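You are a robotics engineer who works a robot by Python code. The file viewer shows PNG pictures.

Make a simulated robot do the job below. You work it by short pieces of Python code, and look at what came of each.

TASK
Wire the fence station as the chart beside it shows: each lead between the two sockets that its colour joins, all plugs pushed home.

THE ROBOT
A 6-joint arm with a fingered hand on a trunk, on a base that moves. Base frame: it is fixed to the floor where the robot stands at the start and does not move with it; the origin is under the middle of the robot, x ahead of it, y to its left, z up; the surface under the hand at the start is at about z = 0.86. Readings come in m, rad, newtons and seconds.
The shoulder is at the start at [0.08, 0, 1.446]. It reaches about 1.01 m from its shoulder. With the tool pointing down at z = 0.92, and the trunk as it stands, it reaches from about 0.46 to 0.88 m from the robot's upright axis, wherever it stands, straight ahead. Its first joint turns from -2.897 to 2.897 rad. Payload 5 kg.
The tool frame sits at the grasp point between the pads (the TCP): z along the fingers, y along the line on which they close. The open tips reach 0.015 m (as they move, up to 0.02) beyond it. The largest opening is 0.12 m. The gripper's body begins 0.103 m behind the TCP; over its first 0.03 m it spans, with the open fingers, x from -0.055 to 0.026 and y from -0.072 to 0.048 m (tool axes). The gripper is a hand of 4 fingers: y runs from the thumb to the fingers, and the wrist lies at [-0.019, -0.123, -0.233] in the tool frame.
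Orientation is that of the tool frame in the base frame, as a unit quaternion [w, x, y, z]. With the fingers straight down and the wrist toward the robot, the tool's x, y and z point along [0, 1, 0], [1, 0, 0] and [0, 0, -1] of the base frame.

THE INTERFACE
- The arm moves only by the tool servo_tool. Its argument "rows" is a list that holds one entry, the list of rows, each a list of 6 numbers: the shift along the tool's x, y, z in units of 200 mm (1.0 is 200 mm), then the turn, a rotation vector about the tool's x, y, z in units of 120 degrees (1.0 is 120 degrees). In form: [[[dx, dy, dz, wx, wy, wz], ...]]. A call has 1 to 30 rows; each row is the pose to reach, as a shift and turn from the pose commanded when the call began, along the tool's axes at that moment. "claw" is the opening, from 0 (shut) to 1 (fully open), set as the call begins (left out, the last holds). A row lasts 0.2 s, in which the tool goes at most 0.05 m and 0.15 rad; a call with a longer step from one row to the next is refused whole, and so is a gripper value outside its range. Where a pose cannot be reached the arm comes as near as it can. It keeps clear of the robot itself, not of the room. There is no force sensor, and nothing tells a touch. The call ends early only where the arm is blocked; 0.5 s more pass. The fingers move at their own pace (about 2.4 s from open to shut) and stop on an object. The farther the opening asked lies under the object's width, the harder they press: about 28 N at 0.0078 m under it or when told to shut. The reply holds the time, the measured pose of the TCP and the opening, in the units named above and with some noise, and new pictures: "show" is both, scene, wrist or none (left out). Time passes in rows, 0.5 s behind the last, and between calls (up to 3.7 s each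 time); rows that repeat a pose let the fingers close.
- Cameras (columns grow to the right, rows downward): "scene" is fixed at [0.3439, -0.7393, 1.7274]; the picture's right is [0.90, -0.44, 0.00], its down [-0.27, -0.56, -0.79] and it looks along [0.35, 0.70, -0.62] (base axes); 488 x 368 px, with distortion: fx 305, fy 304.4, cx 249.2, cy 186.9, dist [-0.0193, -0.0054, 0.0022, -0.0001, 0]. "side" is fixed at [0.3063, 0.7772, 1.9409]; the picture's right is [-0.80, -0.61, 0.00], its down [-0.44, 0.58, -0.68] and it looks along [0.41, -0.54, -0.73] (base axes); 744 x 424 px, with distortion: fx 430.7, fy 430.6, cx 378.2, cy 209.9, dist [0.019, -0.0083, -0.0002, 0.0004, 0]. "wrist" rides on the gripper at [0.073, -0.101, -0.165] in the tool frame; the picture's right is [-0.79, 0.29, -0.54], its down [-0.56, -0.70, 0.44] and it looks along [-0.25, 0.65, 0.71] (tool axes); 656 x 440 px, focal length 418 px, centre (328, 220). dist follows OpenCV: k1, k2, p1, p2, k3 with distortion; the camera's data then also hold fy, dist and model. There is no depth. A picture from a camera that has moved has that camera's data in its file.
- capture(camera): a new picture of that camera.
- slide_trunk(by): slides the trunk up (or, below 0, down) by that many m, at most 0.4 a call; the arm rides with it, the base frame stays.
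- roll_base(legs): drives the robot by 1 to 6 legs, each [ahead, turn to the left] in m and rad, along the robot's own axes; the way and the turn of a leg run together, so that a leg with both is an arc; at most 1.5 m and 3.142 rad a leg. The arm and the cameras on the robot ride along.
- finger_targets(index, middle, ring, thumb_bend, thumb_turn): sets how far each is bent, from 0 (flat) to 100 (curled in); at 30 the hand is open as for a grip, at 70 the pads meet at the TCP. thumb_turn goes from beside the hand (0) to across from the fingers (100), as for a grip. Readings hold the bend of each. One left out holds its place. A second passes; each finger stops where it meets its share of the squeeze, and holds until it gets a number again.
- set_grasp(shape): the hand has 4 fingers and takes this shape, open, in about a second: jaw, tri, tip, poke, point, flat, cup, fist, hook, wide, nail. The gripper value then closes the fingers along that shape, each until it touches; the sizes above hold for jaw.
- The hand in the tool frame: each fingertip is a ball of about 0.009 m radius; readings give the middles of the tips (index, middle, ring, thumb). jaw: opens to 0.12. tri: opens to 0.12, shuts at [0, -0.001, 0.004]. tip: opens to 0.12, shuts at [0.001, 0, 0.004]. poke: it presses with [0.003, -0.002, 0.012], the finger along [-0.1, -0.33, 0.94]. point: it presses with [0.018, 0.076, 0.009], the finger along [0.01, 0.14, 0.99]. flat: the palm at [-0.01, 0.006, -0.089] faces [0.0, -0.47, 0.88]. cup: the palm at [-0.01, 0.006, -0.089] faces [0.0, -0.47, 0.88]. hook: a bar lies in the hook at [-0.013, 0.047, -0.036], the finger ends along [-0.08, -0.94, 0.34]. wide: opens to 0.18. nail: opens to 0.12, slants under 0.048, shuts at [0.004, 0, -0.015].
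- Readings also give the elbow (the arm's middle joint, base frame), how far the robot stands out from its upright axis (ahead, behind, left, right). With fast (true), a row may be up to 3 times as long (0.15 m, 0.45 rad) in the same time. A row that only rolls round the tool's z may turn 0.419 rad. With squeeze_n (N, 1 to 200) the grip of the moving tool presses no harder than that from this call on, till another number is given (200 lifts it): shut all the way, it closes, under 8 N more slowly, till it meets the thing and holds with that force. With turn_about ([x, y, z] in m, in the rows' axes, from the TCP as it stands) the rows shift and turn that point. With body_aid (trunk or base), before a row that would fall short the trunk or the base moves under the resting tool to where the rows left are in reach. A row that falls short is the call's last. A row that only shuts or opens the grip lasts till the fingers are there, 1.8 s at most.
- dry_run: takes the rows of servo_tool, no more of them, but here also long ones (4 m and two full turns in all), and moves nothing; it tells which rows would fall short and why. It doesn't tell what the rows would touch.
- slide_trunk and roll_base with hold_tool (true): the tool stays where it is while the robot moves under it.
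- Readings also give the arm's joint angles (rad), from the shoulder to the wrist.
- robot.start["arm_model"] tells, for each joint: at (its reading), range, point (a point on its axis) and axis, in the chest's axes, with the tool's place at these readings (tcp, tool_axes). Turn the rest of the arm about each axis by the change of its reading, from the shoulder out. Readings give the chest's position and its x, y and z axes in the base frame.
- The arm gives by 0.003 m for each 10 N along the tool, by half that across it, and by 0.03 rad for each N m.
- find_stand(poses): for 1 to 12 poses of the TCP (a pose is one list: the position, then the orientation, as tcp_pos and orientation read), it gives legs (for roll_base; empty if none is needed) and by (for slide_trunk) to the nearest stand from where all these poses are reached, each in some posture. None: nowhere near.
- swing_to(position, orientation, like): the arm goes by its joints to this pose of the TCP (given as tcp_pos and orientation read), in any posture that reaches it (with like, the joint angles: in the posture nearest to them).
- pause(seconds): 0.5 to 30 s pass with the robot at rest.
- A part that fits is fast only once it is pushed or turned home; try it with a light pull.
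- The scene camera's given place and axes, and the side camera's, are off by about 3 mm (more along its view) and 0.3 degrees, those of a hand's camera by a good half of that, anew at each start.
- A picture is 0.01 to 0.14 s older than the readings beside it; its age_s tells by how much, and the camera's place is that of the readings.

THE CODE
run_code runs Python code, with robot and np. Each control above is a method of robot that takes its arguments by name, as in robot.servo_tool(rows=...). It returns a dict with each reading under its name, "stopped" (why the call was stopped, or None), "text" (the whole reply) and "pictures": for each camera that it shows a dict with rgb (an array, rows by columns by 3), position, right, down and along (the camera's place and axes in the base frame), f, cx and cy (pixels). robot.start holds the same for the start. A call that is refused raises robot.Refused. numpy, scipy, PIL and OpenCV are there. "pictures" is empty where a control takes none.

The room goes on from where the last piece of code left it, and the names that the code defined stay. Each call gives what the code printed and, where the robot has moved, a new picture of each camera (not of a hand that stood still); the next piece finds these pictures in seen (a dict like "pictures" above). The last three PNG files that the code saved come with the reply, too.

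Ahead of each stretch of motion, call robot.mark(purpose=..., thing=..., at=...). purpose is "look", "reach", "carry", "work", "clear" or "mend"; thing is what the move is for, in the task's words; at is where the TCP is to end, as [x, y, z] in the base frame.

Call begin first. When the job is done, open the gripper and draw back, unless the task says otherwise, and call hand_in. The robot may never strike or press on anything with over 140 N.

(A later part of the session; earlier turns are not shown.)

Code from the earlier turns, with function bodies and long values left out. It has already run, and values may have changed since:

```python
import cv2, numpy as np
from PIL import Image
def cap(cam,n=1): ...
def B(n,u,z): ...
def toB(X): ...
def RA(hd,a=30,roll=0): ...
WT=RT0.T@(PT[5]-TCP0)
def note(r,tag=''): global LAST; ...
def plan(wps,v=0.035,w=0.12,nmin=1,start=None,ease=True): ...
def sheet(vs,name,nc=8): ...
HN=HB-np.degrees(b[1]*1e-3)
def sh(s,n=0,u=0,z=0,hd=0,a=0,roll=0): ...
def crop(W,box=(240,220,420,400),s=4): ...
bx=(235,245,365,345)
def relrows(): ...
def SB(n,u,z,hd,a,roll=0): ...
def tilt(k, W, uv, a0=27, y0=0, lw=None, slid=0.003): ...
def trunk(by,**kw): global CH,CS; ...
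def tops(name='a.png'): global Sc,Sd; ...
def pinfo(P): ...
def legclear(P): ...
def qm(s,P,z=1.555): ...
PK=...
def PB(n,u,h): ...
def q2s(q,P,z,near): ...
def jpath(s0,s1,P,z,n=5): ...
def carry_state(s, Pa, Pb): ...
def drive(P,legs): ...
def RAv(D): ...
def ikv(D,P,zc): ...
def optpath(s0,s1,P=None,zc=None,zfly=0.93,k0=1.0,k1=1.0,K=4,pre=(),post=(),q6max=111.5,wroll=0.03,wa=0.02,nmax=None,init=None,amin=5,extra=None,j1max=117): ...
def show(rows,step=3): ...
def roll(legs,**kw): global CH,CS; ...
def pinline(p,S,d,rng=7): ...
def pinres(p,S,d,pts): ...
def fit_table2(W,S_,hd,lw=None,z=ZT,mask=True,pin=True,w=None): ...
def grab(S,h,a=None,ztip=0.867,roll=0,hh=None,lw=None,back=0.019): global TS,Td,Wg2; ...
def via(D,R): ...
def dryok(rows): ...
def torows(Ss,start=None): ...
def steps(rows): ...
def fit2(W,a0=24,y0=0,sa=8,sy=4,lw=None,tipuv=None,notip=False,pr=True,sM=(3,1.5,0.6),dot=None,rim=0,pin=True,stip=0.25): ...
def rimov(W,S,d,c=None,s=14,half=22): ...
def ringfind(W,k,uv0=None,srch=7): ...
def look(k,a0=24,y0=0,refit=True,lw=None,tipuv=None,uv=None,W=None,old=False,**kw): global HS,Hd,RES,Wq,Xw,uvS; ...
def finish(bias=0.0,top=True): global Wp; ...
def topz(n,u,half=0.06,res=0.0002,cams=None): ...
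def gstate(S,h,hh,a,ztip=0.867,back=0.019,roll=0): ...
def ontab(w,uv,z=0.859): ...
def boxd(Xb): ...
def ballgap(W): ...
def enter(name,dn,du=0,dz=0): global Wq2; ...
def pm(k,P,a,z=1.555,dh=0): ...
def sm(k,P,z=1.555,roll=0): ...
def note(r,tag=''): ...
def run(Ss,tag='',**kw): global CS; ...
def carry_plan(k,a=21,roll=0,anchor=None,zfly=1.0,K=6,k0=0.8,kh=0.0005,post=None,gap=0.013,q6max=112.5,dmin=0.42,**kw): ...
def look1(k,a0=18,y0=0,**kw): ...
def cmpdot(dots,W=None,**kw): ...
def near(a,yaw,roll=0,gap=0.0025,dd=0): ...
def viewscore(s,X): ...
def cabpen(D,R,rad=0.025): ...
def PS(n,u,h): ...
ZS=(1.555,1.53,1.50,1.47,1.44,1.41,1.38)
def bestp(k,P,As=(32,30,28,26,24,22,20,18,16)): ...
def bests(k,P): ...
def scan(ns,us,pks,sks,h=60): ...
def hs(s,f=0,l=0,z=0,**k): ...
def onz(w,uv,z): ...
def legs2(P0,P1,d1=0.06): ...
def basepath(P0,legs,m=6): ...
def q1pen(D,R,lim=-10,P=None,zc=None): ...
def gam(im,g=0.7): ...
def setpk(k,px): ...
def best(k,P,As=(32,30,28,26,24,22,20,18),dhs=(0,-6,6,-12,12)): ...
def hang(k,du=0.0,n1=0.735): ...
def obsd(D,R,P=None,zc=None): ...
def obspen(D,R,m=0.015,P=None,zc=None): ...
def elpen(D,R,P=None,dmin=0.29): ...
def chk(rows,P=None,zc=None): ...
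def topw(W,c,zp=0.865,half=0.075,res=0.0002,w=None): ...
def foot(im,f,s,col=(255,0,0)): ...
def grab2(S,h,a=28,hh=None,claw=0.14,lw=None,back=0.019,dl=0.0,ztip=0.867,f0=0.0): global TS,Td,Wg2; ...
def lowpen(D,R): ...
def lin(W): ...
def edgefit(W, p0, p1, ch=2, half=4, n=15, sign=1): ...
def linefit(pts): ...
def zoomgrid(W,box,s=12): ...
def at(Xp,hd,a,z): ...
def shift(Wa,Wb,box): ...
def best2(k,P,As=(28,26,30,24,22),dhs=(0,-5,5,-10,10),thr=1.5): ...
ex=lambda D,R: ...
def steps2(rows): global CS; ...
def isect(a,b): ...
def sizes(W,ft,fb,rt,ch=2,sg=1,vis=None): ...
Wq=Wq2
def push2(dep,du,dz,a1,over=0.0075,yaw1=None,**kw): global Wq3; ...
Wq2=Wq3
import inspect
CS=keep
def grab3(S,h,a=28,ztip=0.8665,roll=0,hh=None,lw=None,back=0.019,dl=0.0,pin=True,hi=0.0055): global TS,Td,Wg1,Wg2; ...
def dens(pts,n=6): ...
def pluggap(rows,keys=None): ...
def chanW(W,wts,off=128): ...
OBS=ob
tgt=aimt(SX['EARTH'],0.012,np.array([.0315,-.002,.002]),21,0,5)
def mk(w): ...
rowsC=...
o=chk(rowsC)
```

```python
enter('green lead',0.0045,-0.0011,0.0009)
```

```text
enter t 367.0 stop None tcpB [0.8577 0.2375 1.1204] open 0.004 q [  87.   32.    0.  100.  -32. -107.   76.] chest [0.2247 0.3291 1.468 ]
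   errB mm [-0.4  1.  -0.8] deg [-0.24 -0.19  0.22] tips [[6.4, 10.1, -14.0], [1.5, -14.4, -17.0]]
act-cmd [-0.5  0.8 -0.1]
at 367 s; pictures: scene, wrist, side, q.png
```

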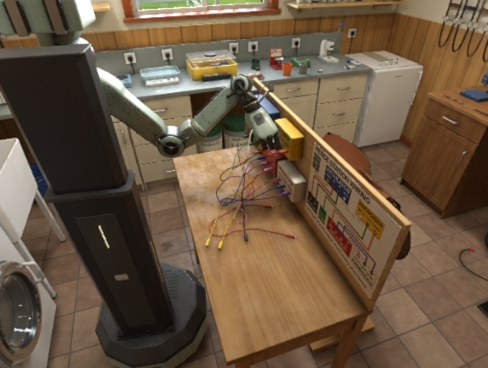

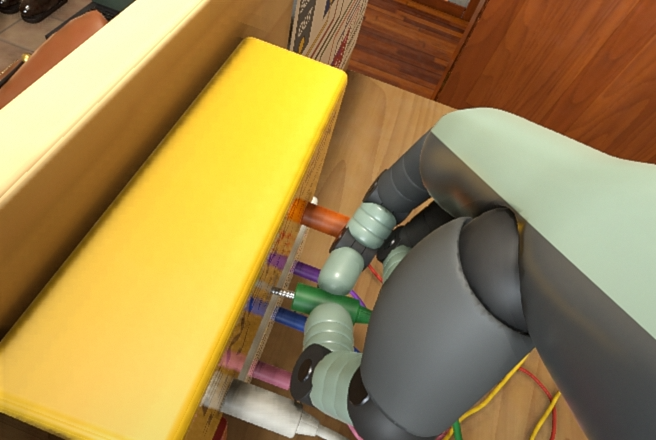

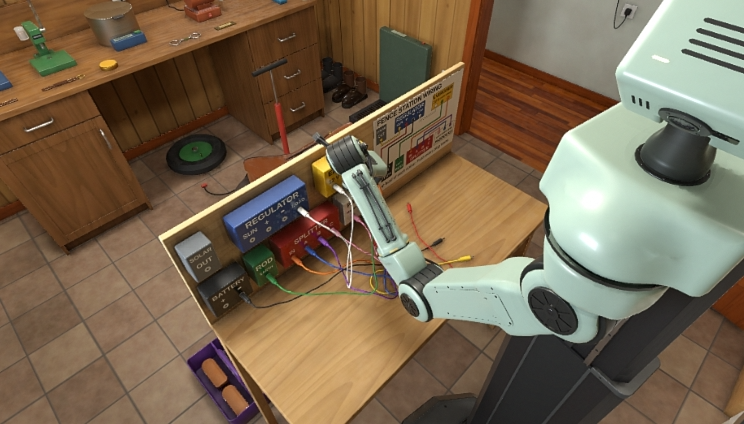

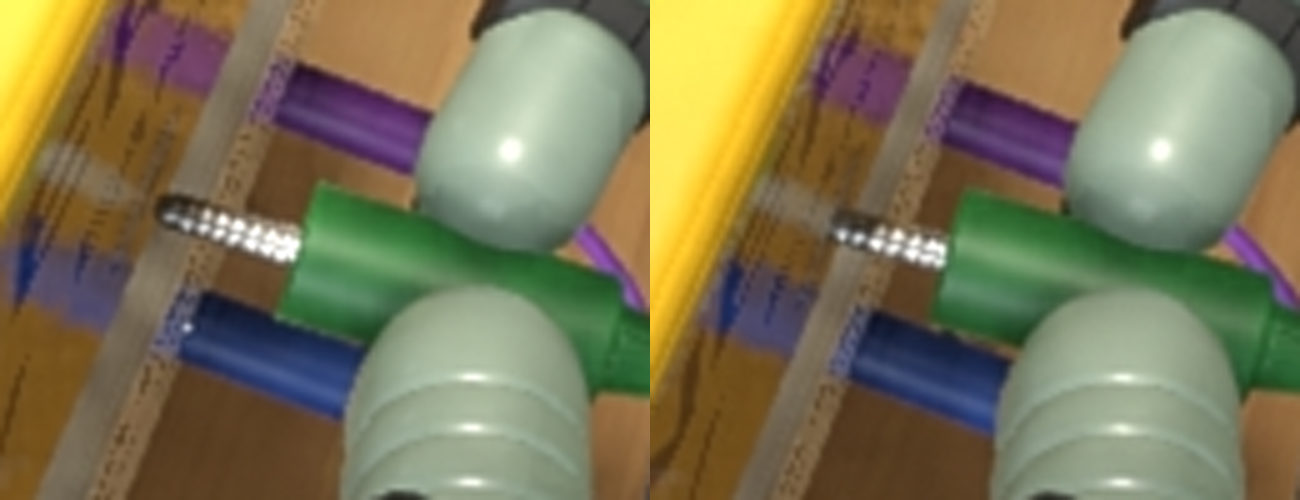

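```python
print(bx)
tilt('EARTH',Wq2,(bx[0]+36.5,bx[1]+44.7),a0=21,y0=-5)
```

```text
(235, 245, 365, 345)
sock in tool [27.5 -3.3  2.4] dist 198.3 vs map [-1.5  0.4 -0.3] act-cmd [-0.5  0.8 -0.1]
x [26.22 -1.54  1.94 -0.42  0.26] e 1.24 plug left 0.4 up -5.5 pinch behind shoulder 27.0 pinch-axis u,z [-0.3  3.3]
at 367 s; pictures: t.png
```

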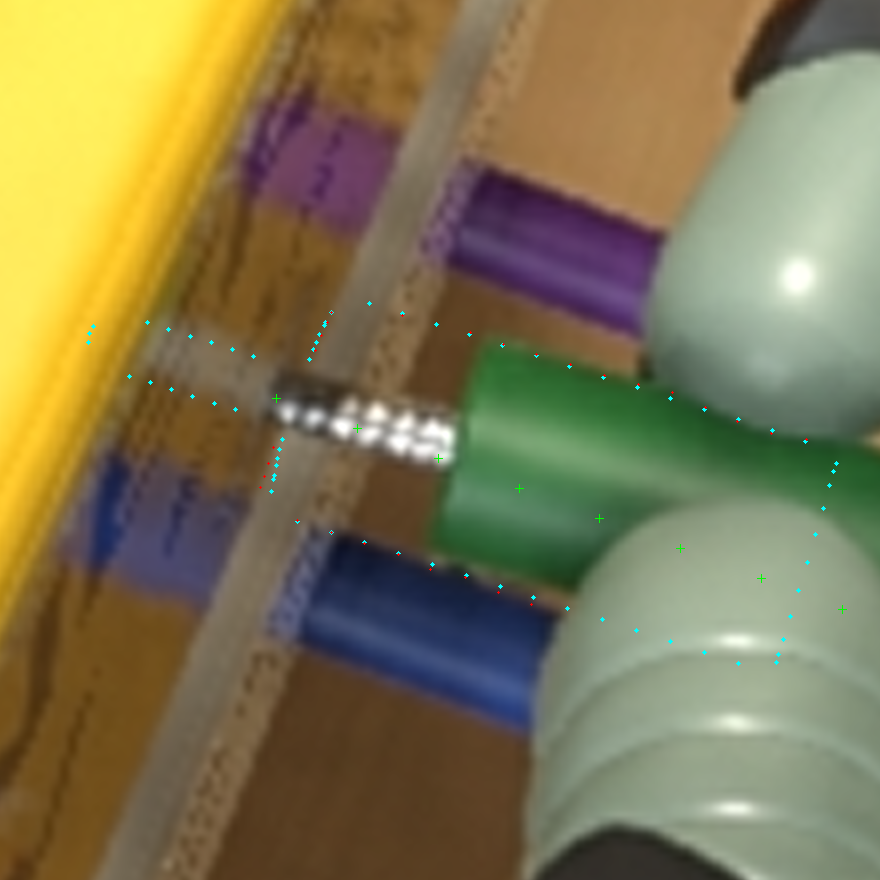

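```python
src=inspect.getsource(tilt).replace('def tilt(k,W,uv,a0=27,y0=0,lw=None,slid=0.003)','def tilt2(k,W,uv,a0=27,y0=0,lw=None,out=10.5)').replace('[a0,y0,4,0,0]','[a0,y0,out,0,0]').replace('rngs=(6,4,3,2,1.5)','rngs=(4,3,2,1.5)')
exec(src)
tilt2('EARTH',Wq2,(bx[0]+36.5,bx[1]+44.7),a0=22,y0=-6,out=11)
```

```text
sock in tool [27.5 -3.3  2.4] dist 198.3 vs map [-1.5  0.4 -0.3] act-cmd [-0.5  0.8 -0.1]
x [26.35 -3.72 10.97 -0.23 -0.3 ] e 1.19 plug left 2.6 up -5.4 pinch behind shoulder 18.0 pinch-axis u,z [-1.   2.8]
at 367 s; pictures: t.png
```

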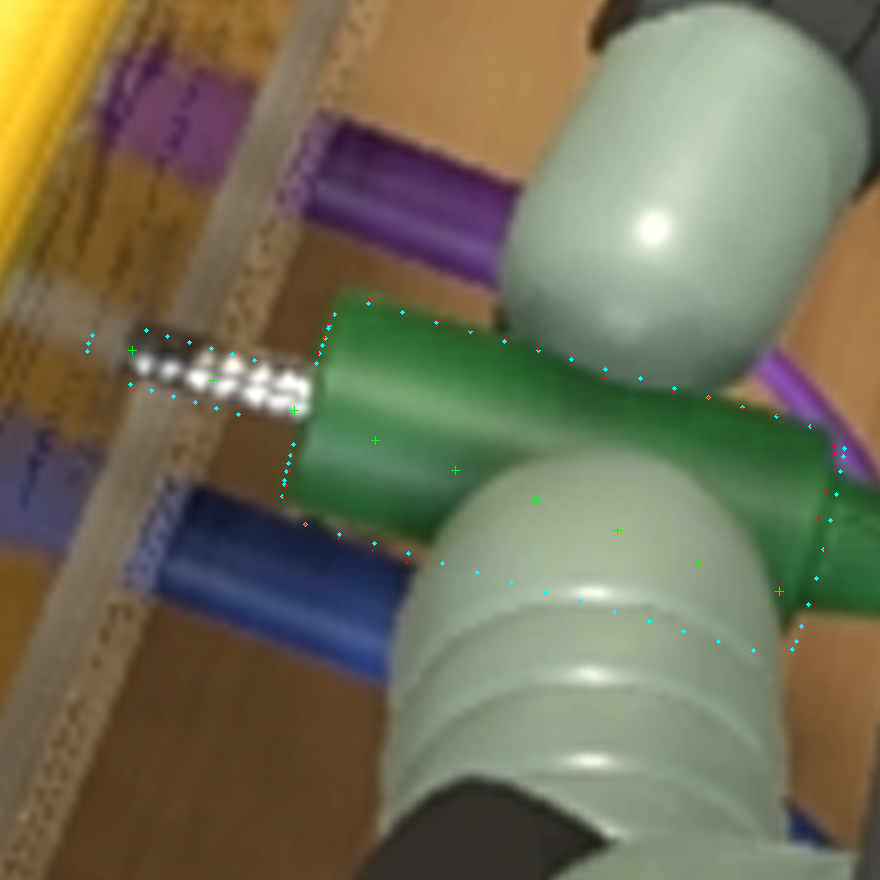

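```python
push2(0.0025,0.002,-0.001,23,over=0.011,yaw1=-2,claw=0.0,squeeze_n=29)
```

```text
rows 6 joint margin 8.4(row 0) hand 0 cam 91 wrist 175 | over table hand 297 cam 449 q [  87.   32.    0.   97.  -32. -107.   76.] [  87.   33.    0.  100.  -32. -104.   79.]
cam n max 0.887 at [0.8871 0.322  1.3084]
push t 368.3 stop None tcpB [0.8738 0.2385 1.12  ] open 0.0036 q [  87.   33.    0.   97.  -32. -104.   79.] chest [0.22   0.3287 1.4683]
   errB mm [-6.8  0.1 -0.3] deg [-0.08  0.24 -0.22] tips [[5.1, 10.1, -13.8], [-1.2, -13.6, -17.3]]
at 368 s; pictures: scene, wrist, side, q.png
```

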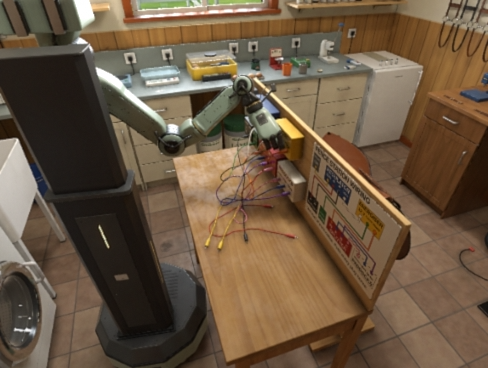

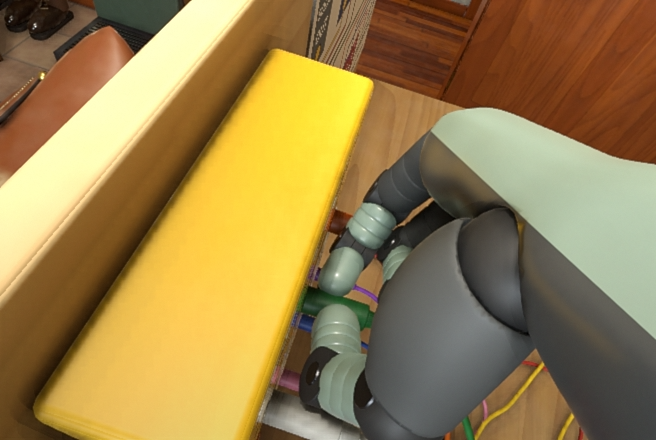

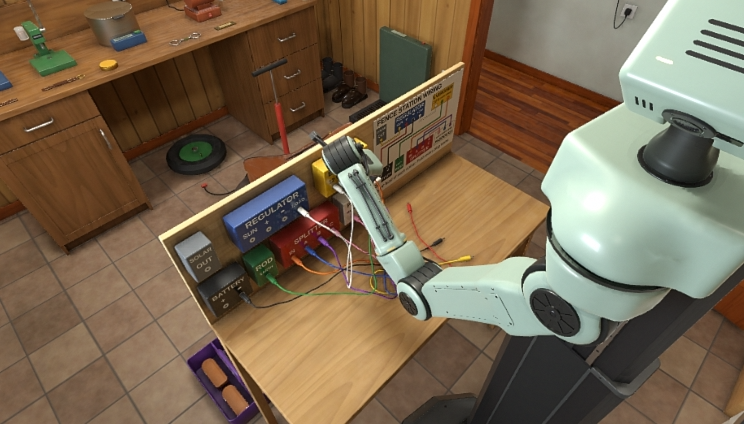

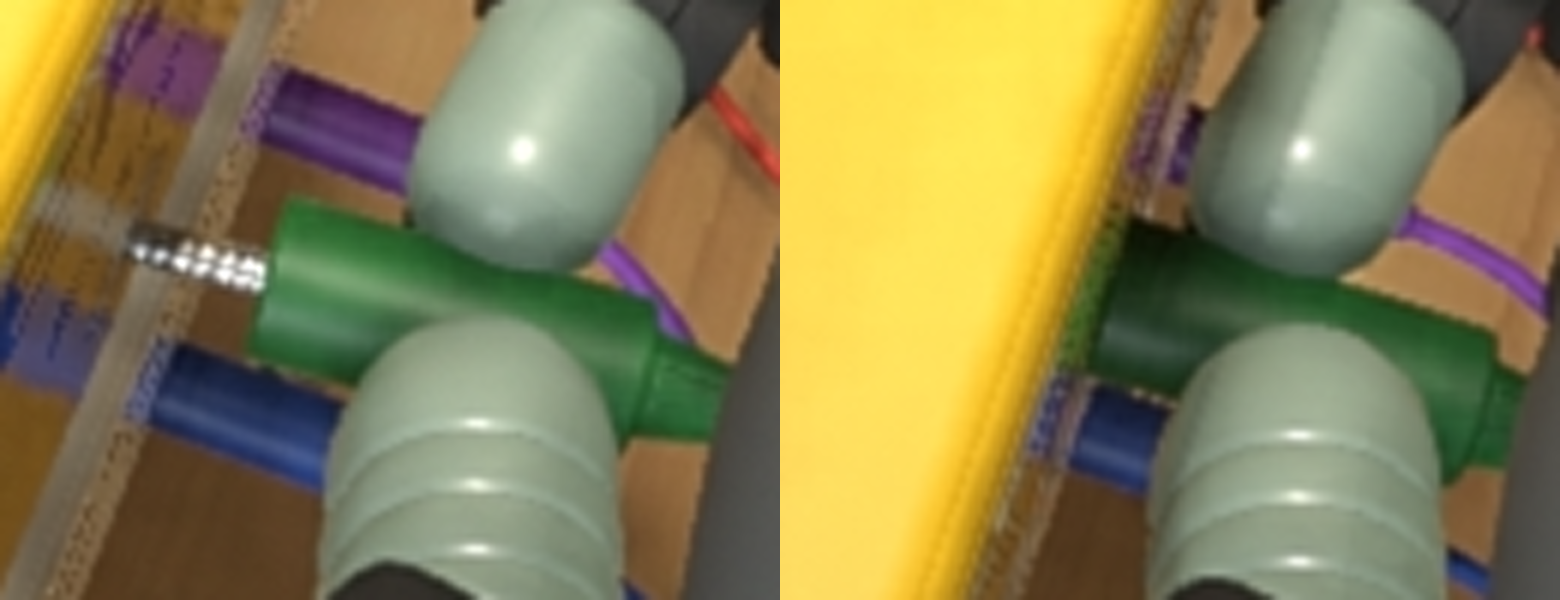

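```python
finish(0.0008)
```

```text
pull t 369.6 stop None tcpB [0.8695 0.2392 1.1197] open 0.005 q [  87.   32.    0.   99.  -32. -105.   79.] chest [0.2243 0.3283 1.4687]
   errB mm [ 1.   0.8 -0.6] deg [-0.13  0.23  0.  ] tips [[5.4, 11.4, -14.1], [4.6, -15.4, -16.5]]
at 370 s; pictures: scene, wrist, side, q.png, a.png
```

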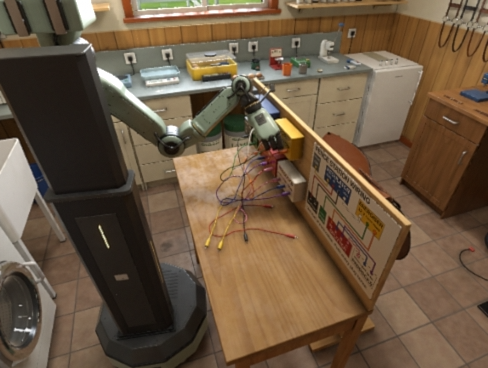

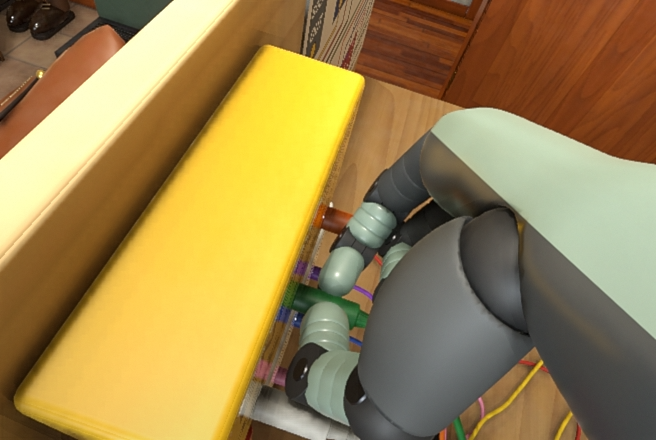

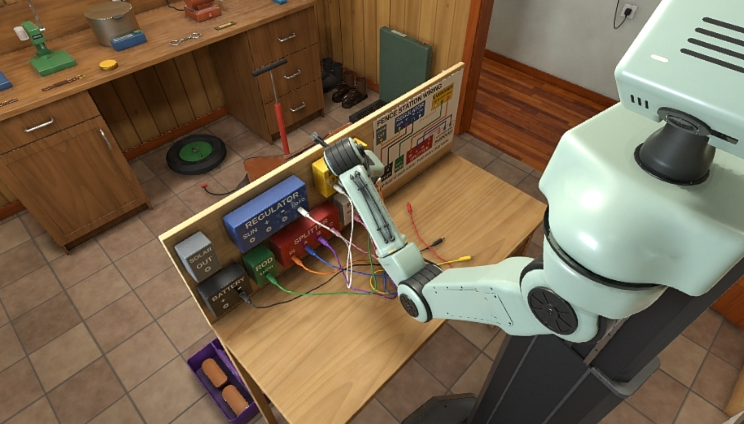

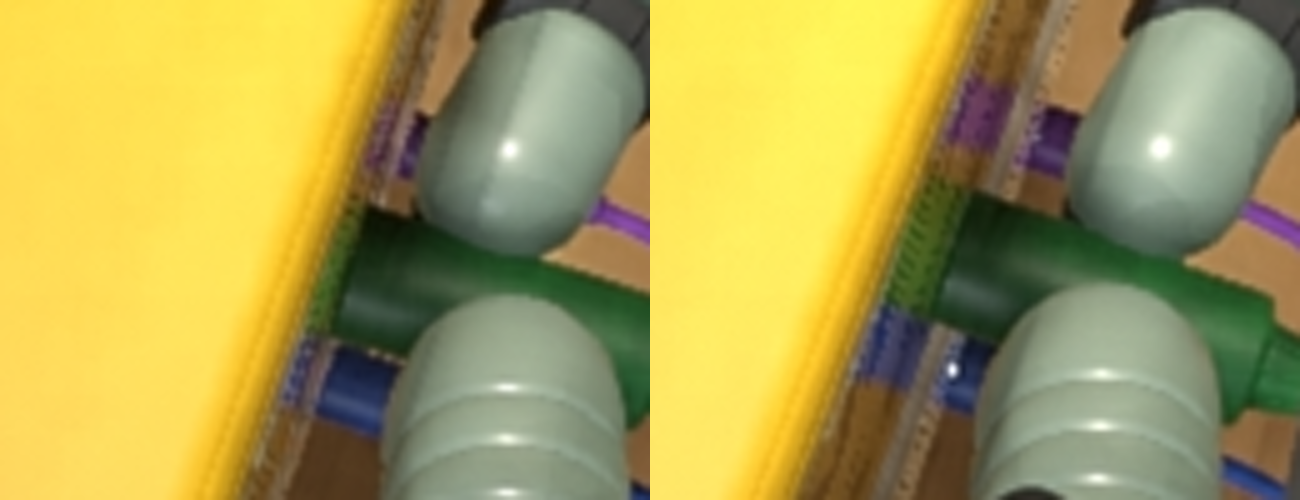

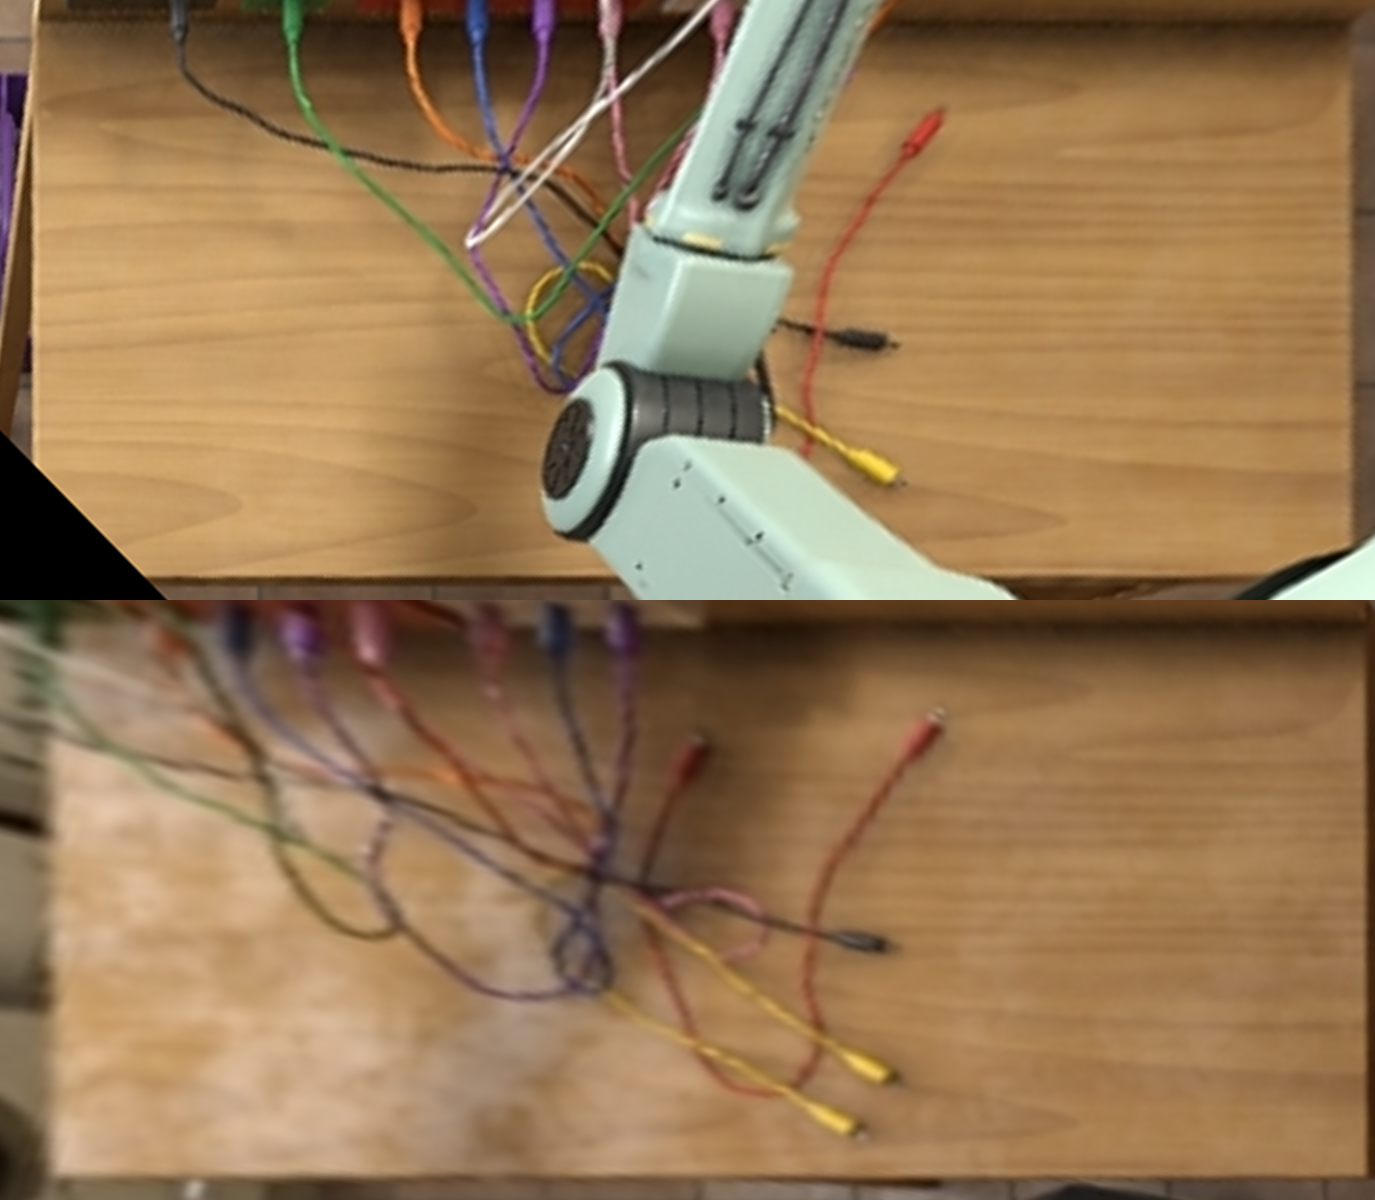

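```python
OBS['gr']=[B(.86,.543,.969),B(.83,.54,.966),B(.79,.51,.94),B(.75,.45,.91),B(.72,.40,.89)]
OBS['gr2']=[B(.86,.239,1.129),B(.83,.239,1.129),B(.79,.245,1.11),B(.76,.26,1.07),B(.735,.28,1.02),B(.71,.31,.96),B(.69,.335,.91)]
setpk('ye1',(861,528,825,511));setpk('ye2',(896,477,863,457));setpk('bk2',(886,343,848,338));setpk('rd2',(938,116,915,146))
P_=np.array(LAST['robot x, y, heading'])
for k in['ye1','ye2']:
  for z in(1.554,1.52,1.49,1.468):
    print(k,z,[[round(float(pm(k,P_,a,z,dh))) for dh in(-10,0,10)] for a in(26,28,30,32)])
  for dh in(-10,0,10):
    g=gstate(*PK[k],PK[k][1]+dh,29);print(dh,'gap',obsd(g[None],RA(*g[3:])[None],P_,1.554).round(3),toB(g[:3]+RA(*g[3:])@WT).round(3),qm(g,P_,1.554))
```

```text
ye1 [0.528 0.062 0.866] 245
ye2 [0.569 0.034 0.866] 239
bk2 [0.676 0.042 0.866] 263
rd2 [ 0.857 -0.     0.866] -37
ye1 1.554 [[2, -5, -4], [-1, -3, -6], [-5, -1, -8], [-8, 1, -8]]
ye1 1.52 [[-1, -7, 0], [0, -7, -2], [0, -6, -3], [1, -4, -5]]
ye1 1.49 [[-7, -6, -3], [-7, -7, -3], [-6, -7, -3], [-6, -8, -2]]
ye1 1.468 [[-11, -9, -7], [-10, -9, -6], [-10, -8, -6], [-10, -8, -5]]
-10 gap [0.043] [0.708 0.112 1.047] (-99, None)
0 gap [0.026] [0.699 0.141 1.047] (np.float64(0.04134558061116422), array([ 110.3873,   30.4294,    0.    ,   35.1171,  -26.5215, -103.2063, -171.9587]))
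10 gap [0.017] [0.686 0.169 1.047] (np.float64(-6.98251561832663), array([ 108.4556,   24.0523,    0.    ,   46.1847,  -31.673 , -103.6638,  178.9825]))
ye2 1.554 [[-46, -31, -14], [-49, -34, -16], [-53, -37, -19], [-56, -40, -21]]
ye2 1.52 [[-25, -10, -7], [-28, -12, -7], [-31, -15, -5], [-35, -18, -3]]
ye2 1.49 [[-7, -2, -6], [-10, -1, -7], [-14, 1, -7], [-17, 1, -8]]
ye2 1.468 [[-2, -5, -3], [-1, -3, -4], [-1, -3, -6], [-4, -2, -7]]
-10 gap [0.074] [0.752 0.065 1.047] (-99, None)
0 gap [0.045] [0.747 0.095 1.047] (-99, None)
10 gap [0.021] [0.737 0.123 1.047] (-99, None)
at 370 s; pictures: none, as the robot has not moved
```

```python
print(ZS)
def bp(k,P,As=(27,29),dhs=(0,-8,8),zs=(1.554,1.52,1.49,1.468)):
    b=max([(round(min(float(pm(k,P,a,z,dh)),5.0)),z,-abs(dh),-a,dh) for a in As for dh in dhs for z in zs]);return '%s:%d z%.2f a%d dh%d'%(k,b[0],b[1],-b[3],b[4])
for d in(0.05,0,-0.04,-0.08,-0.12,-0.16,-0.2,-0.25):
    P=drive(P_,[[d,0]]);print(d,pinfo(P),'leg %.2f'%legclear(P));print('     ',[bp(k,P) for k in('ye1','ye2','bk2','rd2')],[(k,bests(k,P)) for k in('SUN','SOLAR','R+','R-','B+')])
```

```text
(1.555, 1.53, 1.5, 1.47, 1.44, 1.41, 1.38)
0.05 base n0.233 u0.378 sh n0.246 u0.456 hdrel 81 leg 0.41
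      ['ye1:1 z1.49 a27 dh8', 'ye2:-4 z1.47 a29 dh0', 'bk2:4 z1.47 a27 dh8', 'rd2:5 z1.47 a29 dh8'] [('SUN', '3/0'), ('SOLAR', '2/0r8'), ('R+', '3/0'), ('R-', '3/0'), ('B+', '3/0')]
0 base n0.224 u0.328 sh n0.238 u0.407 hdrel 81 leg 0.45
      ['ye1:3 z1.55 a27 dh-8', 'ye2:0 z1.49 a29 dh0', 'bk2:5 z1.47 a27 dh8', 'rd2:5 z1.47 a27 dh8'] [('SUN', '3/0'), ('SOLAR', '3/0'), ('R+', '3/0'), ('R-', '3/0'), ('B+', '3/0r8')]
-0.04 base n0.218 u0.289 sh n0.231 u0.368 hdrel 81 leg 0.48
      ['ye1:4 z1.55 a27 dh-8', 'ye2:0 z1.52 a27 dh0', 'bk2:3 z1.47 a27 dh8', 'rd2:5 z1.49 a27 dh8'] [('SUN', '3/0'), ('SOLAR', '3/0'), ('R+', '3/0'), ('R-', '3/0'), ('B+', '3/5r8')]
-0.08 base n0.211 u0.249 sh n0.224 u0.328 hdrel 81 leg 0.52
      ['ye1:1 z1.55 a27 dh0', 'ye2:2 z1.52 a29 dh0', 'bk2:0 z1.47 a27 dh8', 'rd2:5 z1.49 a27 dh8'] [('SUN', '3/0'), ('SOLAR', '3/0r4'), ('R+', '3/0'), ('R-', '3/0'), ('B+', '3/12r8')]
-0.12 base n0.204 u0.210 sh n0.218 u0.289 hdrel 81 leg 0.56
      ['ye1:-1 z1.55 a29 dh0', 'ye2:5 z1.55 a27 dh8', 'bk2:-3 z1.49 a27 dh0', 'rd2:5 z1.49 a27 dh8'] [('SUN', '3/0'), ('SOLAR', '3/5r8'), ('R+', '3/0'), ('R-', '3/0'), ('B+', '-')]
-0.16 base n0.198 u0.170 sh n0.211 u0.249 hdrel 81 leg 0.55
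      ['ye1:-3 z1.55 a27 dh0', 'ye2:5 z1.55 a29 dh8', 'bk2:-1 z1.47 a29 dh0', 'rd2:5 z1.49 a27 dh8'] [('SUN', '3/0'), ('SOLAR', '-'), ('R+', '3/0'), ('R-', '3/0'), ('B+', '-')]
-0.2 base n0.191 u0.131 sh n0.204 u0.210 hdrel 81 leg 0.52
      ['ye1:-4 z1.55 a27 dh0', 'ye2:3 z1.55 a29 dh8', 'bk2:-1 z1.47 a29 dh0', 'rd2:5 z1.49 a27 dh8'] [('SUN', '3/0r8'), ('SOLAR', '-'), ('R+', '3/0'), ('R-', '3/0'), ('B+', '-')]
-0.25 base n0.183 u0.082 sh n0.196 u0.161 hdrel 81 leg 0.49
      ['ye1:-4 z1.55 a29 dh-8', 'ye2:3 z1.55 a29 dh8', 'bk2:1 z1.49 a27 dh8', 'rd2:5 z1.49 a29 dh8'] [('SUN', '2/15r8'), ('SOLAR', '-'), ('R+', '3/0r8'), ('R-', '3/0'), ('B+', '-')]
at 370 s; pictures: none, as the robot has not moved
```

```python
for z in(1.554,1.54,1.53):
    print(z,[[round(float(pm('ye1',P_,a,z,dh)),1) for dh in(-12,-10,-8,-6,-4)] for a in(25,27,28,29)])
g=gstate(*PK['ye1'],PK['ye1'][1]-8,27);print(ikv(np.array([g,sh(g,z=0.016)]),P_,1.554)[:2])
rr=relrows();sE=SB(.775,.228,1.135,HN-6,25,3)
rowsE=np.vstack([rr,plan([SB(.81,.239,1.133,HN-2,24,5),sE],start=rr[-1],v=0.035)]);show(rowsE,1);chk(rowsE)
s0=sh(sE,z=0.086);pre=hs(g,z=0.018);pre[3]-=360
res=optpath(s0,pre,P=P_,zc=1.554,zfly=0.93,extra=lambda D,R:np.r_[obspen(D,R,0.025,P_,1.554),elpen(D,R,P_)])
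print(type(res),np.shape(res))
```

```text
1.554 [[0.2, 3.0, 1.3, -0.4, -2.2], [-2.8, 0.1, 3.1, 1.4, -0.4], [-4.4, -1.4, 1.6, 2.3, 0.5], [-6.0, -3.0, 0.1, 3.2, 1.4]]
1.54 [[3.4, 1.6, -0.2, -1.9, -3.7], [4.5, 3.3, 1.5, -0.3, -2.1], [4.9, 4.2, 2.4, 0.6, -1.2], [3.3, 4.9, 3.2, 1.4, -0.4]]
1.53 [[1.3, 0.6, -1.2, -3.0, -4.8], [1.8, 1.7, 0.4, -1.4, -3.2], [2.1, 1.9, 1.2, -0.6, -2.4], [2.5, 2.2, 2.1, 0.3, -1.6]]
(array([[ 112.7828,  -21.047 , -101.084 , -166.3997],
       [ 112.7828,  -21.6441, -107.1533, -168.8439]]), array([0.7459, 0.7352]))
    [0.867 0.238 1.12 ] [-2. 23.  5.]
    [0.862 0.238 1.122] [-2. 23.  5.]
    [0.851 0.238 1.129] [-2. 23.  5.]
    [0.836 0.238 1.131] [-2. 23.  5.]
    [0.81  0.236 1.133] [-3. 24.  4.]
    [0.784 0.231 1.134] [-5. 25.  3.]
    [0.775 0.228 1.135] [-6. 25.  3.]
    [0.775 0.228 1.135] [-6. 25.  3.]
rows 7 joint margin 3.9(row 6) hand 11 cam 99 wrist 184 | over table hand 297 cam 449 q [  87.   22.    0.  100.  -37. -111.   75.] [  88.   32.    0.  118.  -32. -105.   79.]
cord gap mm [9, 9, 15, 14, 23, 29, 32]
margins [10, 10, 8, 7, 5, 4, 4] steps [0.026 0.041]
<class 'list'> (5, 6)
at 370 s; pictures: none, as the robot has not moved
```

```python
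zc=1.545;by=zc-1.4685
g=gstate(*PK['ye1'],PK['ye1'][1]-8,28);g[3]-=360;pre=hs(g,z=0.018)
s0=sh(sE,z=by)
res=optpath(s0,pre,P=P_,zc=zc,zfly=0.93,extra=lambda D,R:np.r_[obspen(D,R,0.03,P_,zc),elpen(D,R,P_)])
rowsF=plan(res,start=s0,v=0.044,w=0.132);keep=CS.copy();CS=s0;show(rowsF,1);chk(rowsF,P_,zc);print(steps2(rowsF));CS=keep
```

```text
[0.757 0.214 1.209] [-7. 25.  2.]
    [0.724 0.188 1.203] [-9. 24.  1.]
    [0.691 0.162 1.198] [-11.  23.   0.]
    [0.658 0.137 1.193] [-14.  22.  -0.]
    [0.625 0.111 1.187] [-17.  20.  -1.]
    [0.592 0.085 1.179] [-20.  19.  -2.]
    [0.562 0.059 1.166] [-26.  17.  -2.]
    [0.537 0.036 1.147] [-32.  17.  -2.]
    [0.528 0.024 1.125] [-39.  18.  -2.]
    [0.526 0.017 1.103] [-46.  21.  -1.]
    [0.526 0.013 1.082] [-53.  24.  -1.]
    [0.53 0.01 1.06] [-59.  27.  -1.]
    [0.534 0.008 1.038] [-66.  30.  -0.]
    [0.538 0.009 1.016] [-73.  33.  -0.]
    [0.541 0.012 0.994] [-80.  35.   0.]
    [0.542 0.017 0.972] [-87.  36.   0.]
    [0.542 0.025 0.95 ] [-94.  36.   0.]
    [0.542 0.035 0.929] [-101.   35.    0.]
    [0.54  0.047 0.909] [-108.   33.    0.]
    [0.537 0.06  0.89 ] [-115.   31.    0.]
    [0.534 0.072 0.876] [-120.   29.    0.]
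    [0.532 0.077 0.87 ] [-123.   28.    0.]
    [0.532 0.077 0.87 ] [-123.   28.    0.]
rows 22 joint margin -5.0(row 18) hand 125 cam 226 wrist 181 | over table hand 45 cam 191 q [  89.    7.    0.   40.  -50. -112. -176.] [ 117.   31.    0.  130.  -23. -105.  177.]
cord gap mm [105, 117, 132, 155, 185, 215, 240, 258, 260, 246, 220, 191, 161, 130, 100, 70, 45, 28, 22, 27, 35, 40]
margins [4, 3, 3, 4, 3, 4, 4, 5, 5, 5, 6, 8, 9, 10, 8, 6, 4, 3, -5, -4, 1, 3] steps [0.042 0.13 ]
[0.0422 0.1297]
at 370 s; pictures: none, as the robot has not moved
```

```python
def bpz(k,P,z,As=(26,28,29.5),dhs=(0,-4,4,8)):
    b=max([(round(min(float(pm(k,P,a,z,dh)),6.0)),-abs(dh),-abs(a-28),a,dh) for a in As for dh in dhs]);return '%s %d(a%d,%+d)'%(k,b[0],b[3],b[4])
def bsz(k,P,z):
    b=max([(round(min(float(sm(k,P,z,ro)),6.0)),-ro) for ro in(0,4,8)]);return '%s %d(r%d)'%(k,b[0],-b[1])
for d in(0,-0.04,-0.07,-0.10,-0.13):
    P=drive(P_,[[d,0]])
    for z in(1.554,1.53,1.51,1.49,1.468):
        print(d,z,' | '.join([bpz(k,P,z) for k in('ye2','rd2')]+[bsz(k,P,z) for k in('SUN','SOLAR','R+','B+','R-')]))
```

```text
0 1.554 ye2 -18(a26,+8) | rd2 -36(a29,+8) | SUN 5(r0) | SOLAR 4(r0) | R+ 6(r0) | B+ 6(r8) | R- 6(r0)
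0 1.53 ye2 -4(a28,+8) | rd2 -21(a29,+8) | SUN 2(r0) | SOLAR 1(r0) | R+ 4(r0) | B+ 6(r4) | R- 6(r0)
0 1.51 ye2 -1(a29,+4) | rd2 -8(a29,+8) | SUN 0(r0) | SOLAR -1(r0) | R+ 2(r0) | B+ 6(r0) | R- 4(r0)
0 1.49 ye2 2(a26,-4) | rd2 4(a29,+8) | SUN -1(r0) | SOLAR -2(r0) | R+ 0(r0) | B+ 6(r0) | R- 2(r0)
0 1.468 ye2 -2(a29,-4) | rd2 6(a28,+4) | SUN -3(r0) | SOLAR -4(r0) | R+ -2(r0) | B+ 6(r0) | R- 0(r0)
-0.04 1.554 ye2 -8(a26,+8) | rd2 -30(a29,+8) | SUN 4(r0) | SOLAR 6(r8) | R+ 5(r0) | B+ -14(r8) | R- 6(r0)
-0.04 1.53 ye2 1(a26,+4) | rd2 -15(a29,+8) | SUN 2(r0) | SOLAR 3(r0) | R+ 3(r0) | B+ -2(r8) | R- 5(r0)
-0.04 1.51 ye2 3(a28,+0) | rd2 -2(a29,+8) | SUN 0(r0) | SOLAR 1(r0) | R+ 1(r0) | B+ 6(r8) | R- 3(r0)
-0.04 1.49 ye2 -1(a29,-4) | rd2 6(a28,+8) | SUN -1(r0) | SOLAR -1(r0) | R+ -1(r0) | B+ 6(r8) | R- 1(r0)
-0.04 1.468 ye2 -6(a29,+4) | rd2 6(a29,+0) | SUN -3(r0) | SOLAR -3(r0) | R+ -3(r0) | B+ 6(r4) | R- -1(r0)
-0.07 1.554 ye2 -2(a26,+8) | rd2 -27(a29,+8) | SUN 5(r0) | SOLAR 6(r0) | R+ 5(r0) | B+ -33(r8) | R- 6(r0)
-0.07 1.53 ye2 4(a28,+4) | rd2 -12(a29,+8) | SUN 2(r0) | SOLAR 5(r0) | R+ 3(r0) | B+ -22(r8) | R- 4(r0)
-0.07 1.51 ye2 1(a29,-4) | rd2 1(a29,+8) | SUN 1(r0) | SOLAR 3(r0) | R+ 1(r0) | B+ -13(r8) | R- 2(r0)
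-0.07 1.49 ye2 -4(a29,+0) | rd2 6(a28,+8) | SUN -1(r0) | SOLAR 1(r0) | R+ -1(r0) | B+ -4(r8) | R- 0(r0)
-0.07 1.468 ye2 -8(a29,+8) | rd2 6(a28,+0) | SUN -3(r0) | SOLAR -1(r0) | R+ -3(r0) | B+ 5(r8) | R- -2(r0)
-0.1 1.554 ye2 4(a26,+8) | rd2 -26(a29,+8) | SUN 5(r0) | SOLAR 6(r8) | R+ 5(r0) | B+ -53(r8) | R- 6(r0)
-0.1 1.53 ye2 3(a28,+0) | rd2 -10(a29,+8) | SUN 3(r0) | SOLAR 6(r8) | R+ 3(r0) | B+ -42(r8) | R- 4(r0)
-0.1 1.51 ye2 -2(a29,+0) | rd2 3(a29,+8) | SUN 1(r0) | SOLAR 5(r4) | R+ 1(r0) | B+ -33(r8) | R- 2(r0)
-0.1 1.49 ye2 -6(a29,-4) | rd2 6(a29,+4) | SUN -1(r0) | SOLAR 4(r0) | R+ -1(r0) | B+ -25(r8) | R- 0(r0)
-0.1 1.468 ye2 -10(a29,+8) | rd2 6(a28,+0) | SUN -3(r0) | SOLAR 2(r0) | R+ -2(r0) | B+ -16(r8) | R- -2(r0)
-0.13 1.554 ye2 5(a26,+8) | rd2 -25(a29,+8) | SUN 6(r0) | SOLAR -13(r8) | R+ 6(r0) | B+ -73(r8) | R- 6(r0)
-0.13 1.53 ye2 1(a29,+0) | rd2 -9(a29,+8) | SUN 4(r0) | SOLAR -6(r8) | R+ 3(r0) | B+ -63(r8) | R- 4(r0)
-0.13 1.51 ye2 -4(a28,+0) | rd2 3(a29,+8) | SUN 2(r0) | SOLAR -1(r8) | R+ 2(r0) | B+ -54(r8) | R- 2(r0)
-0.13 1.49 ye2 -8(a29,+0) | rd2 6(a29,+4) | SUN 0(r0) | SOLAR 3(r8) | R+ 0(r0) | B+ -46(r8) | R- 0(r0)
-0.13 1.468 ye2 -12(a28,+8) | rd2 6(a28,+0) | SUN -2(r0) | SOLAR 4(r8) | R+ -2(r0) | B+ -37(r8) | R- -2(r0)
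at 370 s; pictures: none, as the robot has not moved
```

```python
Pn=drive(P_,[[-0.09,0]])
print([ (a,dh,round(float(pm('ye2',Pn,a,1.542,dh)),1)) for a in(27,28) for dh in(2,4,6,8)],[bsz(k,Pn,1.542) for k in('SUN','SOLAR')])
robot.mark(purpose='clear',thing='green lead',at=sE[:3].tolist())
r=run(rowsE[:3],'release',claw=0.15,squeeze_n=200)
r=run(rowsE[3:],'back')
Wr=cap('wrist',2)
g=gstate(*PK['ye2'],PK['ye2'][1]+5,28)
robot.mark(purpose='reach',thing='yellow lead',at=g[:3].tolist())
r=trunk(1.542-1.4683)
r=roll([[-0.09,0.0]])
tops();Image.fromarray(crop(Wr,(130,120,460,380),4)).save('q.png')
```

```text
[(27, 2, -0.2), (27, 4, 2.6), (27, 6, 4.2), (27, 8, 2.4), (28, 2, -1.9), (28, 4, 1.0), (28, 6, 4.0), (28, 8, 3.3)] ['SUN 4(r0)', 'SOLAR 6(r4)']
release t 370.7 stop None tcpB [0.8493 0.2402 1.1293] open 0.0172 q [  87.   31.    0.  103.  -32. -107.   77.] chest [0.2237 0.3285 1.4674]
   errB mm [-1.2  1.7  0. ] deg [-0.12  0.12  0.  ] tips [[5.0, 17.6, -13.7], [4.0, -20.2, -15.8]]
back t 371.9 stop None tcpB [0.777  0.2279 1.1349] open 0.0187 q [  88.   22.    0.  118.  -36. -111.   76.] chest [0.224  0.3284 1.4674]
   errB mm [ 2.  -0.1 -0.1] deg [ 0.03 -0.36 -0.03] tips [[4.4, 19.7, -13.7], [2.4, -20.0, -15.6]]
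trunk t 373.4 stop None tcpB [0.7772 0.2281 1.2082] open 0.0187 q [  88.   23.    0.  118.  -37. -111.   76.] chest [0.2244 0.328  1.5418]
None
sync-old [ 2.2  0.1 73.2] [0.1  0.25 0.03]
base t 374.6 stop None tcpB [0.7619 0.1446 1.2083] open 0.0187 q [  88.   23.    0.  118.  -37. -111.   76.] chest [0.2104 0.2434 1.541 ]
None 
base n0.210 u0.243 sh n0.224 u0.322 hdrel 81 wanted base n0.209 u0.239 sh n0.223 u0.318 hdrel 81 leg 0.526
sync-exp [-1.5  0.2  0.1] [-0.02 -0.11 -0.26]
at 375 s; pictures: scene, wrist, side, a.png, q.png
```

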